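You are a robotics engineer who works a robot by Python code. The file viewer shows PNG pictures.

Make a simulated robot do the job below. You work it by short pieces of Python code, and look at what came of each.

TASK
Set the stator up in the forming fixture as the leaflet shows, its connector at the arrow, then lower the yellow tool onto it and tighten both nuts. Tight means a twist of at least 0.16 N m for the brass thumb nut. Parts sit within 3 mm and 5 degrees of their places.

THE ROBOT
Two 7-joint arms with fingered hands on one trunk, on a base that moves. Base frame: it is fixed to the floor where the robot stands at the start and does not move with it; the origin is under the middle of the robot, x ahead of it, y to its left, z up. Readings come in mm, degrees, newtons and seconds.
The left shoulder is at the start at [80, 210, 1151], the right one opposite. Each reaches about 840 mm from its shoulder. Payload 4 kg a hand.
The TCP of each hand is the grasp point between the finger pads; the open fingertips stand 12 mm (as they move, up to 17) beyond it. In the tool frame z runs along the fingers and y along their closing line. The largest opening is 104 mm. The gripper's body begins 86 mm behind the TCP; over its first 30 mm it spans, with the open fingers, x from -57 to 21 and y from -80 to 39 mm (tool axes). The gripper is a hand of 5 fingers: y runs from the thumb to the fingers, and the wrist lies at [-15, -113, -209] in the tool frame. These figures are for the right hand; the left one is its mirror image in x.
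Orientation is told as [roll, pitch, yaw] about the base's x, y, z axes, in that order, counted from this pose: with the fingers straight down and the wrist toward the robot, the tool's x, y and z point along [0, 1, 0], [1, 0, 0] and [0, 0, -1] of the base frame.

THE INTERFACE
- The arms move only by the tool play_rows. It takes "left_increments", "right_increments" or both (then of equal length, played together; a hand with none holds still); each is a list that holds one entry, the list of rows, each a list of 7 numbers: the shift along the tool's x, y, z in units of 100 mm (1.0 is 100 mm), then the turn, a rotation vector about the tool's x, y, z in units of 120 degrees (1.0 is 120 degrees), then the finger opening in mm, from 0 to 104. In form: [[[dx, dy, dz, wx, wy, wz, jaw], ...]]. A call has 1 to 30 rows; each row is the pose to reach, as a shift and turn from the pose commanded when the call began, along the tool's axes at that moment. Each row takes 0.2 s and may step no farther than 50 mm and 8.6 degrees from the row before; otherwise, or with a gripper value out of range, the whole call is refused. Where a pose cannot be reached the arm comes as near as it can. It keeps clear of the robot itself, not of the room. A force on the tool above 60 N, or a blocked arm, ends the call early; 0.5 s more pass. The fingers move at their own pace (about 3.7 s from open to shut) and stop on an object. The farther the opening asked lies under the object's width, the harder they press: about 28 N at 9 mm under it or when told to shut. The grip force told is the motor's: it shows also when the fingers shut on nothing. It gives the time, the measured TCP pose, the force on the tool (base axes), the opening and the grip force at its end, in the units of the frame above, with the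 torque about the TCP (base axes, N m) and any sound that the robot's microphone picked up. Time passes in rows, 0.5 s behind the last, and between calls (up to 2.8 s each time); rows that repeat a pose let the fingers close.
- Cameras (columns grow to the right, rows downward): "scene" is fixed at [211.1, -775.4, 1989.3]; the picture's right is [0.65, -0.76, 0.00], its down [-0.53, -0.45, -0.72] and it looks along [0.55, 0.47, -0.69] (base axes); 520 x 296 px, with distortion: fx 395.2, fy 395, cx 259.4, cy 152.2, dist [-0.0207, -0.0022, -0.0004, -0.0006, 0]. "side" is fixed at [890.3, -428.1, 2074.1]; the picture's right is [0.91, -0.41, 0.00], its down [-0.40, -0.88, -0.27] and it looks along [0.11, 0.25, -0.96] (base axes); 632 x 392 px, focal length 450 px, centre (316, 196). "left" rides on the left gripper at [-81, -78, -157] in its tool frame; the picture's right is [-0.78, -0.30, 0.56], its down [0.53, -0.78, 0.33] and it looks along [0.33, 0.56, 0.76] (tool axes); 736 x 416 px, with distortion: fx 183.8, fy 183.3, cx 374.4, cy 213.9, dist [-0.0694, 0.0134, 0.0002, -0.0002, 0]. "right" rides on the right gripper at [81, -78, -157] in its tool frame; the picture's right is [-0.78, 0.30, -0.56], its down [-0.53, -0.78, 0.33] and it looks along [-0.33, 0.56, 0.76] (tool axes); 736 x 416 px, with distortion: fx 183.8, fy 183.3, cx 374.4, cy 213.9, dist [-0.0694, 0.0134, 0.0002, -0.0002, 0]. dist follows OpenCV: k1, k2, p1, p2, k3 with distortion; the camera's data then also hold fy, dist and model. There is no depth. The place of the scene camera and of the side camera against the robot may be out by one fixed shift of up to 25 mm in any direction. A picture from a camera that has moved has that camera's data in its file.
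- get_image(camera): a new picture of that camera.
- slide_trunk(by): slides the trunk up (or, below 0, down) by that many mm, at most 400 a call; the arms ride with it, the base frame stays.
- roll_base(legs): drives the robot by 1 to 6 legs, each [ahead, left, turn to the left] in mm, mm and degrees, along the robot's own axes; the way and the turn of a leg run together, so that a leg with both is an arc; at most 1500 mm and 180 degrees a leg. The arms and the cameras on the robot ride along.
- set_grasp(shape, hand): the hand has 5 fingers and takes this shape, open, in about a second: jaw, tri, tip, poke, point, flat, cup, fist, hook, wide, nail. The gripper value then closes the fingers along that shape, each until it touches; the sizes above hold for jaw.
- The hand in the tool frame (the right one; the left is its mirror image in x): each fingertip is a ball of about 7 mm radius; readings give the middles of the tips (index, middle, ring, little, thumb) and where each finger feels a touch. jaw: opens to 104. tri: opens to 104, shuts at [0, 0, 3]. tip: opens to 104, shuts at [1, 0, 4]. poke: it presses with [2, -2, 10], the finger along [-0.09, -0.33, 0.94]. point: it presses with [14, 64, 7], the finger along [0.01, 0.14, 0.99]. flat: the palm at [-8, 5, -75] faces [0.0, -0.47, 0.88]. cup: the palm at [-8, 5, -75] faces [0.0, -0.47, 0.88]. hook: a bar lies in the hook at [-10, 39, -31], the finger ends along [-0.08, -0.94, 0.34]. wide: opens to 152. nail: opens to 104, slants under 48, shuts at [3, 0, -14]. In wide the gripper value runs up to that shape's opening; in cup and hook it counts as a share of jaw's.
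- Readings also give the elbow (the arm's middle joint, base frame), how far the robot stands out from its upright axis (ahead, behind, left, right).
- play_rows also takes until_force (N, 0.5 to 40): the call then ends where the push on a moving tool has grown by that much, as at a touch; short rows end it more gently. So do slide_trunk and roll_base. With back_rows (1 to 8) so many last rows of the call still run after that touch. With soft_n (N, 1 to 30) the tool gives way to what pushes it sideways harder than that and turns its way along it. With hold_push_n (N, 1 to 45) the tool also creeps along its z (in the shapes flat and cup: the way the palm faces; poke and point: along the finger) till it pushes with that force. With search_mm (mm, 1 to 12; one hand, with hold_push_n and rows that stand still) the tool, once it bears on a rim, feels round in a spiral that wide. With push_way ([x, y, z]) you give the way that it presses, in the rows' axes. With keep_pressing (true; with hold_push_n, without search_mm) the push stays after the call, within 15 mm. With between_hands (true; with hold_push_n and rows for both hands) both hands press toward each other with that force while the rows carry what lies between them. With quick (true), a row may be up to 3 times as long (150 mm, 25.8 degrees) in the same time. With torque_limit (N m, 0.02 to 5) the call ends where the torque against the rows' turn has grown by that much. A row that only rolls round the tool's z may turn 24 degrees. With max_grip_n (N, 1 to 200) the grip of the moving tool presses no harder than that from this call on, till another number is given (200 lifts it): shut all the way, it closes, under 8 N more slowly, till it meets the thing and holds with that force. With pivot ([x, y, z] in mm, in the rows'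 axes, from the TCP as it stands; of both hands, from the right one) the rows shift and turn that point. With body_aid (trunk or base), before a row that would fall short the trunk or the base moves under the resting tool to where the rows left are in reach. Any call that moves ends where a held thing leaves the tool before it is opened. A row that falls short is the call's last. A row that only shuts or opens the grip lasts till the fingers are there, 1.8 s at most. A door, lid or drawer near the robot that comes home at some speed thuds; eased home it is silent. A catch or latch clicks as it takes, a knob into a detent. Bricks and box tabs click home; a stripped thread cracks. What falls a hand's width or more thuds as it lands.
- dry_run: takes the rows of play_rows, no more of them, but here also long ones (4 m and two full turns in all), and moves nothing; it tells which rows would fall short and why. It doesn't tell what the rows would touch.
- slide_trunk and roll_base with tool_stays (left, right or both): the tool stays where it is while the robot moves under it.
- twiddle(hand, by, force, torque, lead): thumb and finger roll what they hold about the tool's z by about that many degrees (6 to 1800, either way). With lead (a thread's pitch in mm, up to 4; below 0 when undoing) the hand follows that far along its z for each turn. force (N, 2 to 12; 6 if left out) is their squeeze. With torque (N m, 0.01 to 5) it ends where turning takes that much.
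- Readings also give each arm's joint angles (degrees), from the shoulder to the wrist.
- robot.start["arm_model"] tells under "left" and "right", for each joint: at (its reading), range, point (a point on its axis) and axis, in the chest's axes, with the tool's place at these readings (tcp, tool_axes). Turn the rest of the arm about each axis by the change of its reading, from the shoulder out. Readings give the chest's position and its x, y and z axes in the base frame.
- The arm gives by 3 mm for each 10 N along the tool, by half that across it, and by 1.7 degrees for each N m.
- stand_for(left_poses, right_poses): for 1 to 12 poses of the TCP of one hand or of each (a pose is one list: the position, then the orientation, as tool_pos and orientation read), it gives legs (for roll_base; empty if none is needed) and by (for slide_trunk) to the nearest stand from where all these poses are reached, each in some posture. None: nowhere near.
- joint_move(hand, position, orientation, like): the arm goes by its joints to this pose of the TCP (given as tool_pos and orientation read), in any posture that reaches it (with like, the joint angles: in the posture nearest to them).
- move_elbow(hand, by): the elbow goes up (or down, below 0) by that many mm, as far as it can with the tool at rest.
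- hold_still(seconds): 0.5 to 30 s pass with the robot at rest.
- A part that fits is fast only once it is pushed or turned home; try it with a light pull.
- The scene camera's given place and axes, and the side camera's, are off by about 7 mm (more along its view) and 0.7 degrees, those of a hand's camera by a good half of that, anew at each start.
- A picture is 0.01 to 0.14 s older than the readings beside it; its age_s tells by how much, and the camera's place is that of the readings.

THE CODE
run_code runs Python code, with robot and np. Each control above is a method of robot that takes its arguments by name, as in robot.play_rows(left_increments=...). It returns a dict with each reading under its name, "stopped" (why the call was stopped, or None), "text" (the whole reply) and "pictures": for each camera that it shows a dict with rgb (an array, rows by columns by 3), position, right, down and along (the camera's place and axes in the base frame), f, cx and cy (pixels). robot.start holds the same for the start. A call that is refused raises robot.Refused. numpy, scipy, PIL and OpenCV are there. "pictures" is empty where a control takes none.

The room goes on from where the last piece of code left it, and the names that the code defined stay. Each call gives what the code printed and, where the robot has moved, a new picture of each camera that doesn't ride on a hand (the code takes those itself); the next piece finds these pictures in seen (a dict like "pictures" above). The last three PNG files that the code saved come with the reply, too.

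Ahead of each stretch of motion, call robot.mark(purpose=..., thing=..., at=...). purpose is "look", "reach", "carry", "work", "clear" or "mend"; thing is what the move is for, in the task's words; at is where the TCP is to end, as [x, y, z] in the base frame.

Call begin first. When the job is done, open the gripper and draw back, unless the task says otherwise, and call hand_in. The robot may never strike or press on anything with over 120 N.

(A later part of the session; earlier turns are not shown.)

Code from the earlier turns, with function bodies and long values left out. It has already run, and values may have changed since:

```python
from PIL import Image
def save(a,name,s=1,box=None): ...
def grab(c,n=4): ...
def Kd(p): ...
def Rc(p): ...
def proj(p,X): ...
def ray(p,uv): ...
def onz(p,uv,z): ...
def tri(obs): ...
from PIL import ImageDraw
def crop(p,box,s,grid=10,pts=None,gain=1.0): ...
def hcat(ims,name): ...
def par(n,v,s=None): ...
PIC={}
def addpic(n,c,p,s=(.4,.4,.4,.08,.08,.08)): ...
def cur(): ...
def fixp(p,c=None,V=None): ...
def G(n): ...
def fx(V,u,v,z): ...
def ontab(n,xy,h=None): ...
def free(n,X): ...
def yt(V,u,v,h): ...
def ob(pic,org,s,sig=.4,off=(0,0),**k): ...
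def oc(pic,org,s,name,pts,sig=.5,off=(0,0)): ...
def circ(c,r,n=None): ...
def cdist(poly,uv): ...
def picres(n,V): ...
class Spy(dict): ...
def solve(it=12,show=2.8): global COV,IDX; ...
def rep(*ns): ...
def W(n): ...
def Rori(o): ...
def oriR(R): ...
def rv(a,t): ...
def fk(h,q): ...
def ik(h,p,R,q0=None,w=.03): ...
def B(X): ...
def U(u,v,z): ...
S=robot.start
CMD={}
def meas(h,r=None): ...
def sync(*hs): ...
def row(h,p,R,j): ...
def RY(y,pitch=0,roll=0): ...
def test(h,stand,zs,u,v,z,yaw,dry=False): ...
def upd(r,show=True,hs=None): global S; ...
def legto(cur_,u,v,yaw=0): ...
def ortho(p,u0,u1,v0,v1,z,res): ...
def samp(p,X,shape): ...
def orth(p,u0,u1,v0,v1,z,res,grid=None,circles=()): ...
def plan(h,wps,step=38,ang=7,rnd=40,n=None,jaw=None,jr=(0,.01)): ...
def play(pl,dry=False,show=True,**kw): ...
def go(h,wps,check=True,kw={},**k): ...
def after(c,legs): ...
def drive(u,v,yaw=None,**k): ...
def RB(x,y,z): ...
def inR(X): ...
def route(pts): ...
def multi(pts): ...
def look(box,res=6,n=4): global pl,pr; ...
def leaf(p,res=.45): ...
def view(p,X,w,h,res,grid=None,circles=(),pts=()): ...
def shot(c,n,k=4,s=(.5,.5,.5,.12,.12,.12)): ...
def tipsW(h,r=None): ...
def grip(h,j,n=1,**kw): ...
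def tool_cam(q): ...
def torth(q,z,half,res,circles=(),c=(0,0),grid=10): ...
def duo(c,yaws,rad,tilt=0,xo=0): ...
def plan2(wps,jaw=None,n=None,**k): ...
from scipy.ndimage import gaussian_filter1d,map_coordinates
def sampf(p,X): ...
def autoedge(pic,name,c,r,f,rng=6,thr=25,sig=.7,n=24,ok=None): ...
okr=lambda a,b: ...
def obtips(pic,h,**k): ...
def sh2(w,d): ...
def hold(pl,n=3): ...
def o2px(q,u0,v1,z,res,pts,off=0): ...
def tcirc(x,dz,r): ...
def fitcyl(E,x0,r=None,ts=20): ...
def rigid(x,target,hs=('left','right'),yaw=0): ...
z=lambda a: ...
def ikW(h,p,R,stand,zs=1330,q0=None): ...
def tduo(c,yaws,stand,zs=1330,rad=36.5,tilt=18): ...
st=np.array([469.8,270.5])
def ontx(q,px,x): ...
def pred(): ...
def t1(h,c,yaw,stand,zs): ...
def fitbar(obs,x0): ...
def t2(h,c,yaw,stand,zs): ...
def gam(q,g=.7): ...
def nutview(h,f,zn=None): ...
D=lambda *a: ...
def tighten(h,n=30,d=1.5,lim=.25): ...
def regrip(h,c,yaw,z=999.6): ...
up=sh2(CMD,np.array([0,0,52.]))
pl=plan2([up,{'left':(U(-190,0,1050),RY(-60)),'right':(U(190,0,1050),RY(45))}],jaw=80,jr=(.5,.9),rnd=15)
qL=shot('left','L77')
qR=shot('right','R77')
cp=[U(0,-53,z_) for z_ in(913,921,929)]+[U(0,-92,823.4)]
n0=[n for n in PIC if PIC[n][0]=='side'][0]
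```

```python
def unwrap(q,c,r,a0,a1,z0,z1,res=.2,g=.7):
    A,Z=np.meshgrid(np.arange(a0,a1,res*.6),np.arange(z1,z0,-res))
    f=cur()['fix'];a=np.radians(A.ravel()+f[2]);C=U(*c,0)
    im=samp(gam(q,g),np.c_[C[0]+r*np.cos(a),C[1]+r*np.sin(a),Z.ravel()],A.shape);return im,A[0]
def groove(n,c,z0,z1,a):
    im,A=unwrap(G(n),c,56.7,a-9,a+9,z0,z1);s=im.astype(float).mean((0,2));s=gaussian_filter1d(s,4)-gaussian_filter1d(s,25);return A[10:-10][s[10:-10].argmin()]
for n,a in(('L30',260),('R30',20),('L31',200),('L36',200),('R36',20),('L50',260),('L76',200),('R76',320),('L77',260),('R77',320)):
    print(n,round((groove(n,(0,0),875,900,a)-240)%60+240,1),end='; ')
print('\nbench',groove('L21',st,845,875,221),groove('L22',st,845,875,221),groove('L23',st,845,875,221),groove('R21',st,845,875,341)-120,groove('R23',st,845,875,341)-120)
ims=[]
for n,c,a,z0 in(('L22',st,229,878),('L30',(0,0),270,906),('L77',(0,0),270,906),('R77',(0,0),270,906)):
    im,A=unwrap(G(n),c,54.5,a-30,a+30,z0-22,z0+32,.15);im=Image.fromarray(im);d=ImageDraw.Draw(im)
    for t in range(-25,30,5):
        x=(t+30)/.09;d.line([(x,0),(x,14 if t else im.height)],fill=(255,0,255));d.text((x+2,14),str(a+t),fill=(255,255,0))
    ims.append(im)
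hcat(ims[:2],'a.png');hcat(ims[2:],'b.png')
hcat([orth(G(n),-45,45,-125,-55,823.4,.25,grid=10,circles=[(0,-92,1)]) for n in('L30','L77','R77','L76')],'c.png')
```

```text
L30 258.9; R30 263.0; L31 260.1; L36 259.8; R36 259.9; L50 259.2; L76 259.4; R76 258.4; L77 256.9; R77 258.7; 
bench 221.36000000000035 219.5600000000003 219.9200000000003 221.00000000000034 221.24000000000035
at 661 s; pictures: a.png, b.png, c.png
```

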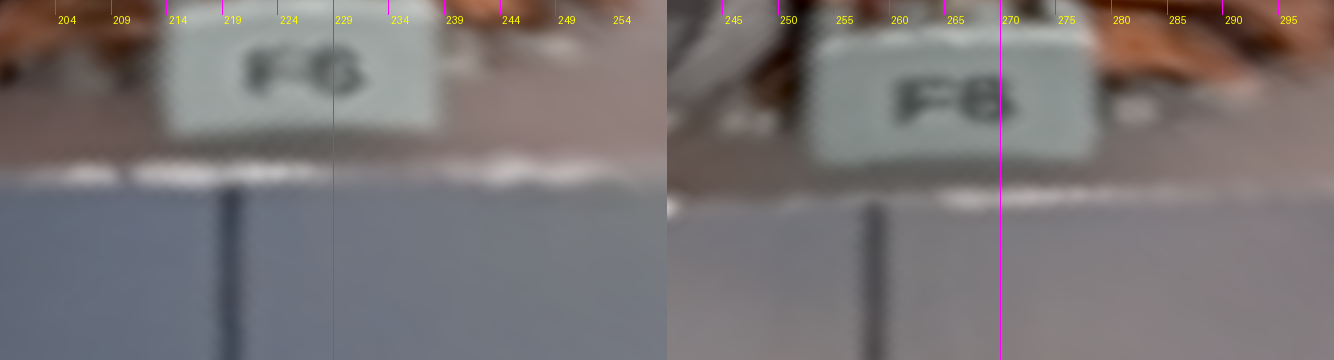

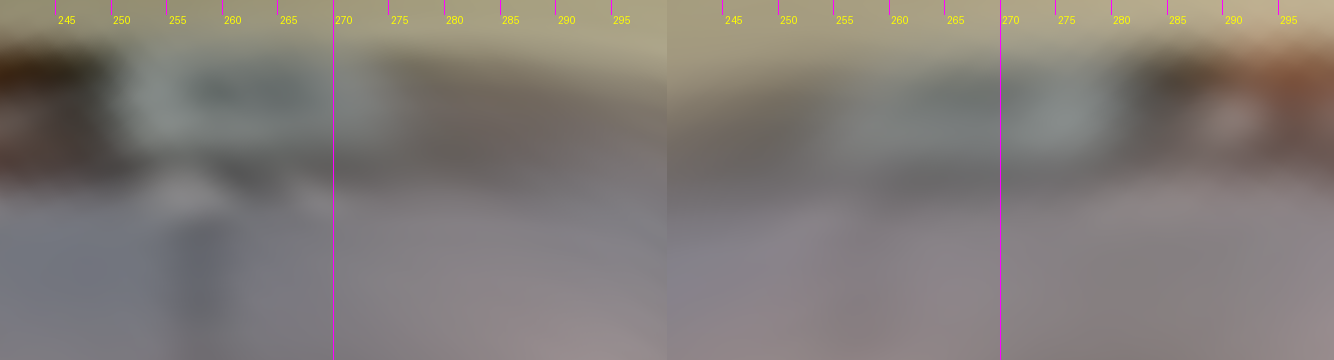

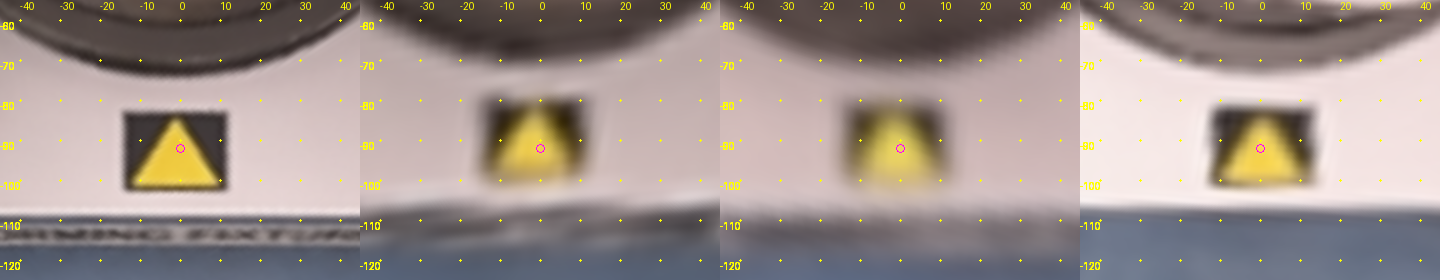

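```python
def vv(n,zc=880,h=110):
    return view(gam(G(n),.75),U(0,0,zc),150,h,.11)
def vcat(ims,f):
    o=Image.new('RGB',(max(i.width for i in ims),sum(i.height for i in ims)));y=0
    for i in ims:o.paste(i,(0,y));y+=i.height
    o.save(f)
sq=lambda im:im.resize((im.width,300))
vcat([sq(vv(n,860,130)) for n in('L31','L36','R36')],'a.png')
vcat([sq(vv(n,860,130)) for n in('L76','R76','R77')],'b.png')
vcat([sq(vv(n,860,130)) for n in('L30','L53','R45')],'c.png')
for n in('L31','L36','R36','L76','R76','R77','L30','L53','R45'):
    b=B(G(n)['position']);print(n,b,np.hypot(*b[:2]).round(1),(np.degrees(np.arctan2(b[1],b[0]))%360).round(2))
```

```text
L31 [-129.8  -64.3 1048.1] 144.9 206.35
L36 [-132.8  -66.   993.7] 148.3 206.42
R36 [ 252.3   62.5 1168.4] 259.9 13.92
L76 [-214.7 -107.4 1206.6] 240.1 206.59
R76 [ 183.1 -113.6 1204.3] 215.4 328.19
R77 [ 184.6 -318.5 1204.3] 368.1 300.1
L30 [ -21.8 -192.8 1048.6] 194.1 263.55
L53 [-377.9   90.2  999. ] 388.5 166.58
R45 [ 224.3   38.5 1236.7] 227.6 9.73
at 661 s; pictures: a.png, b.png, c.png
```

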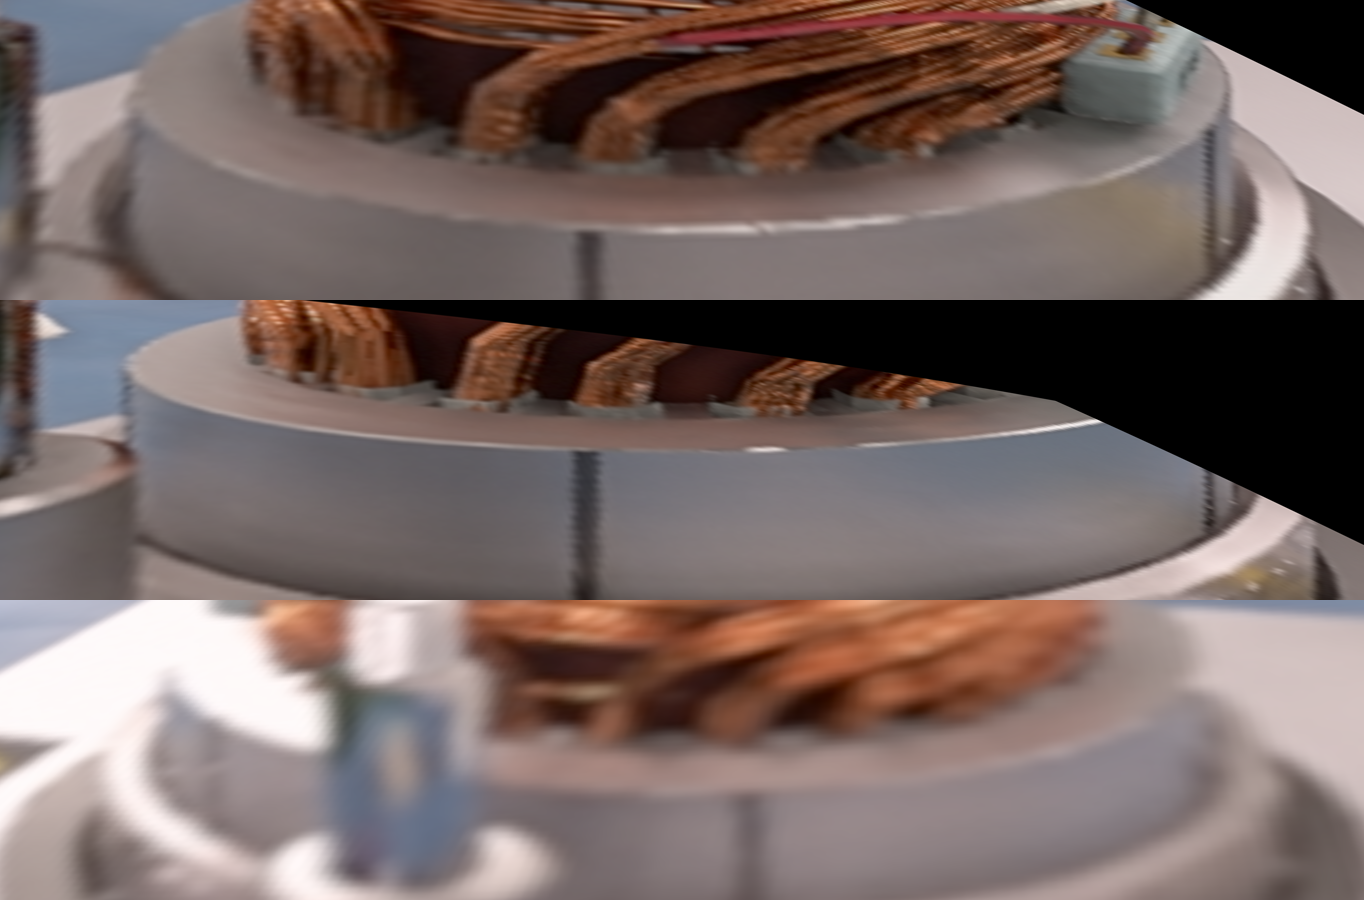

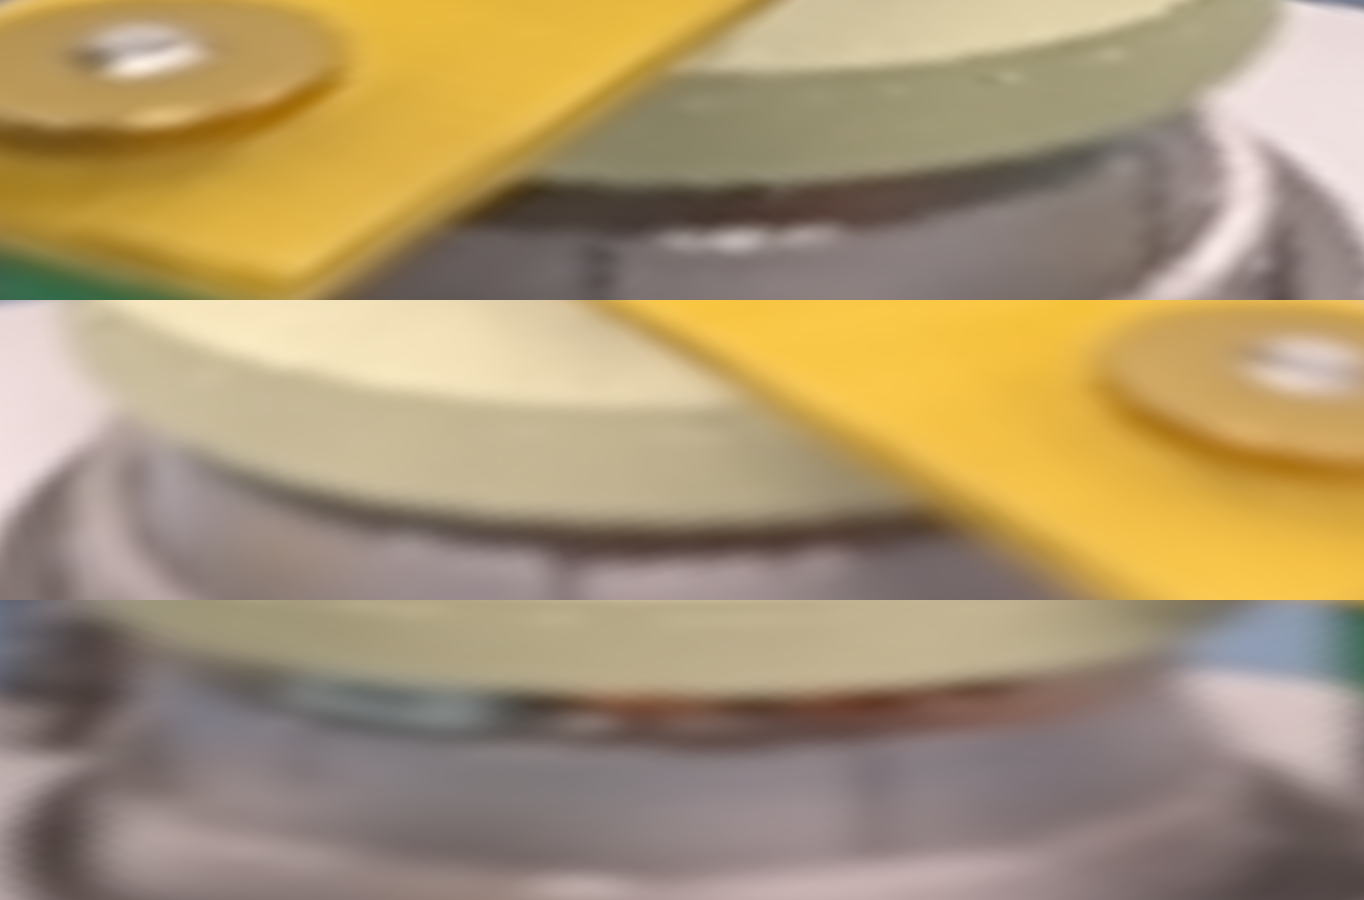

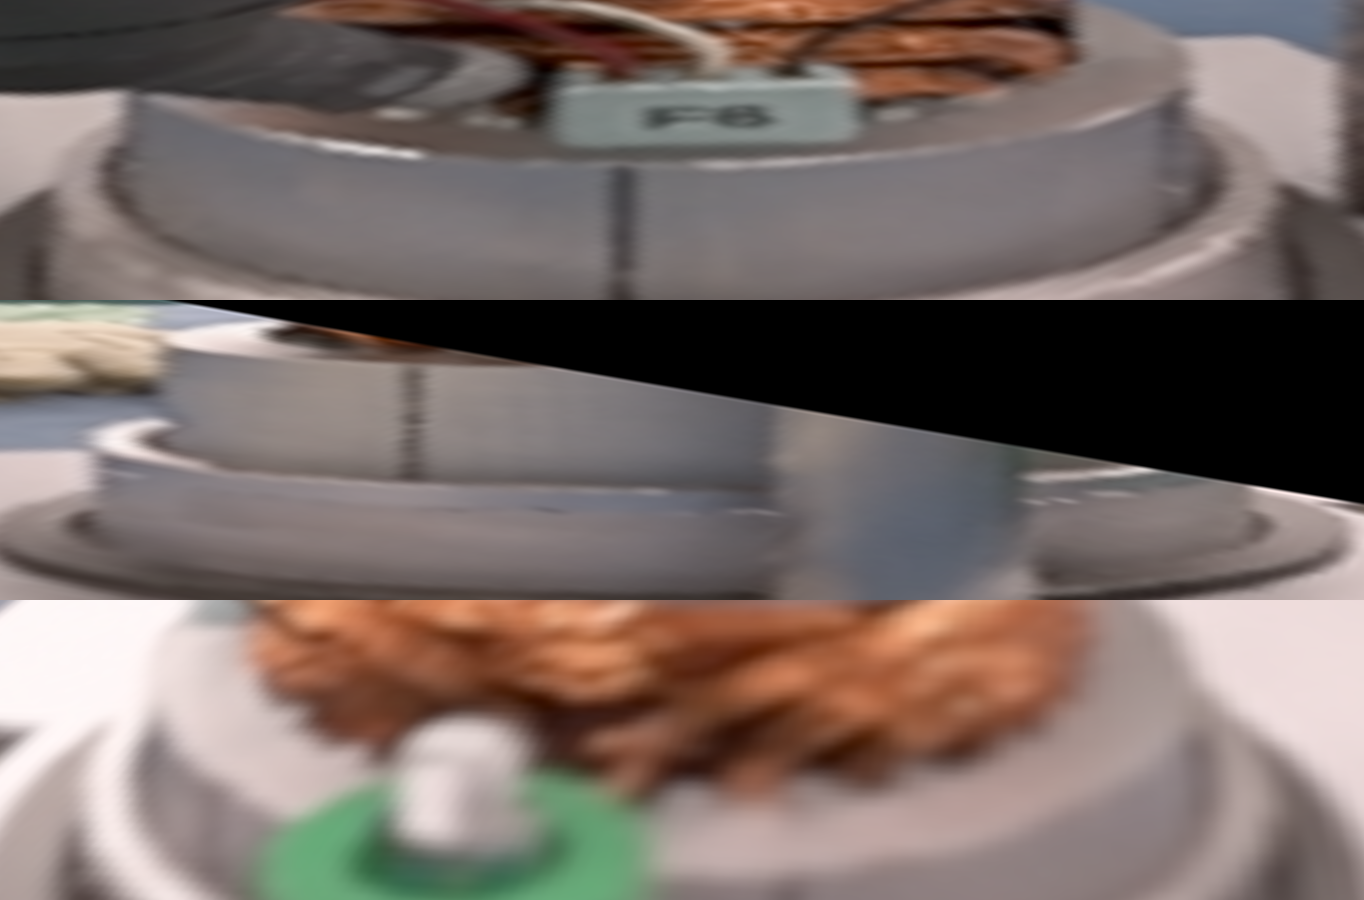

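Request:
hand_in()

```text
Handed in.
```

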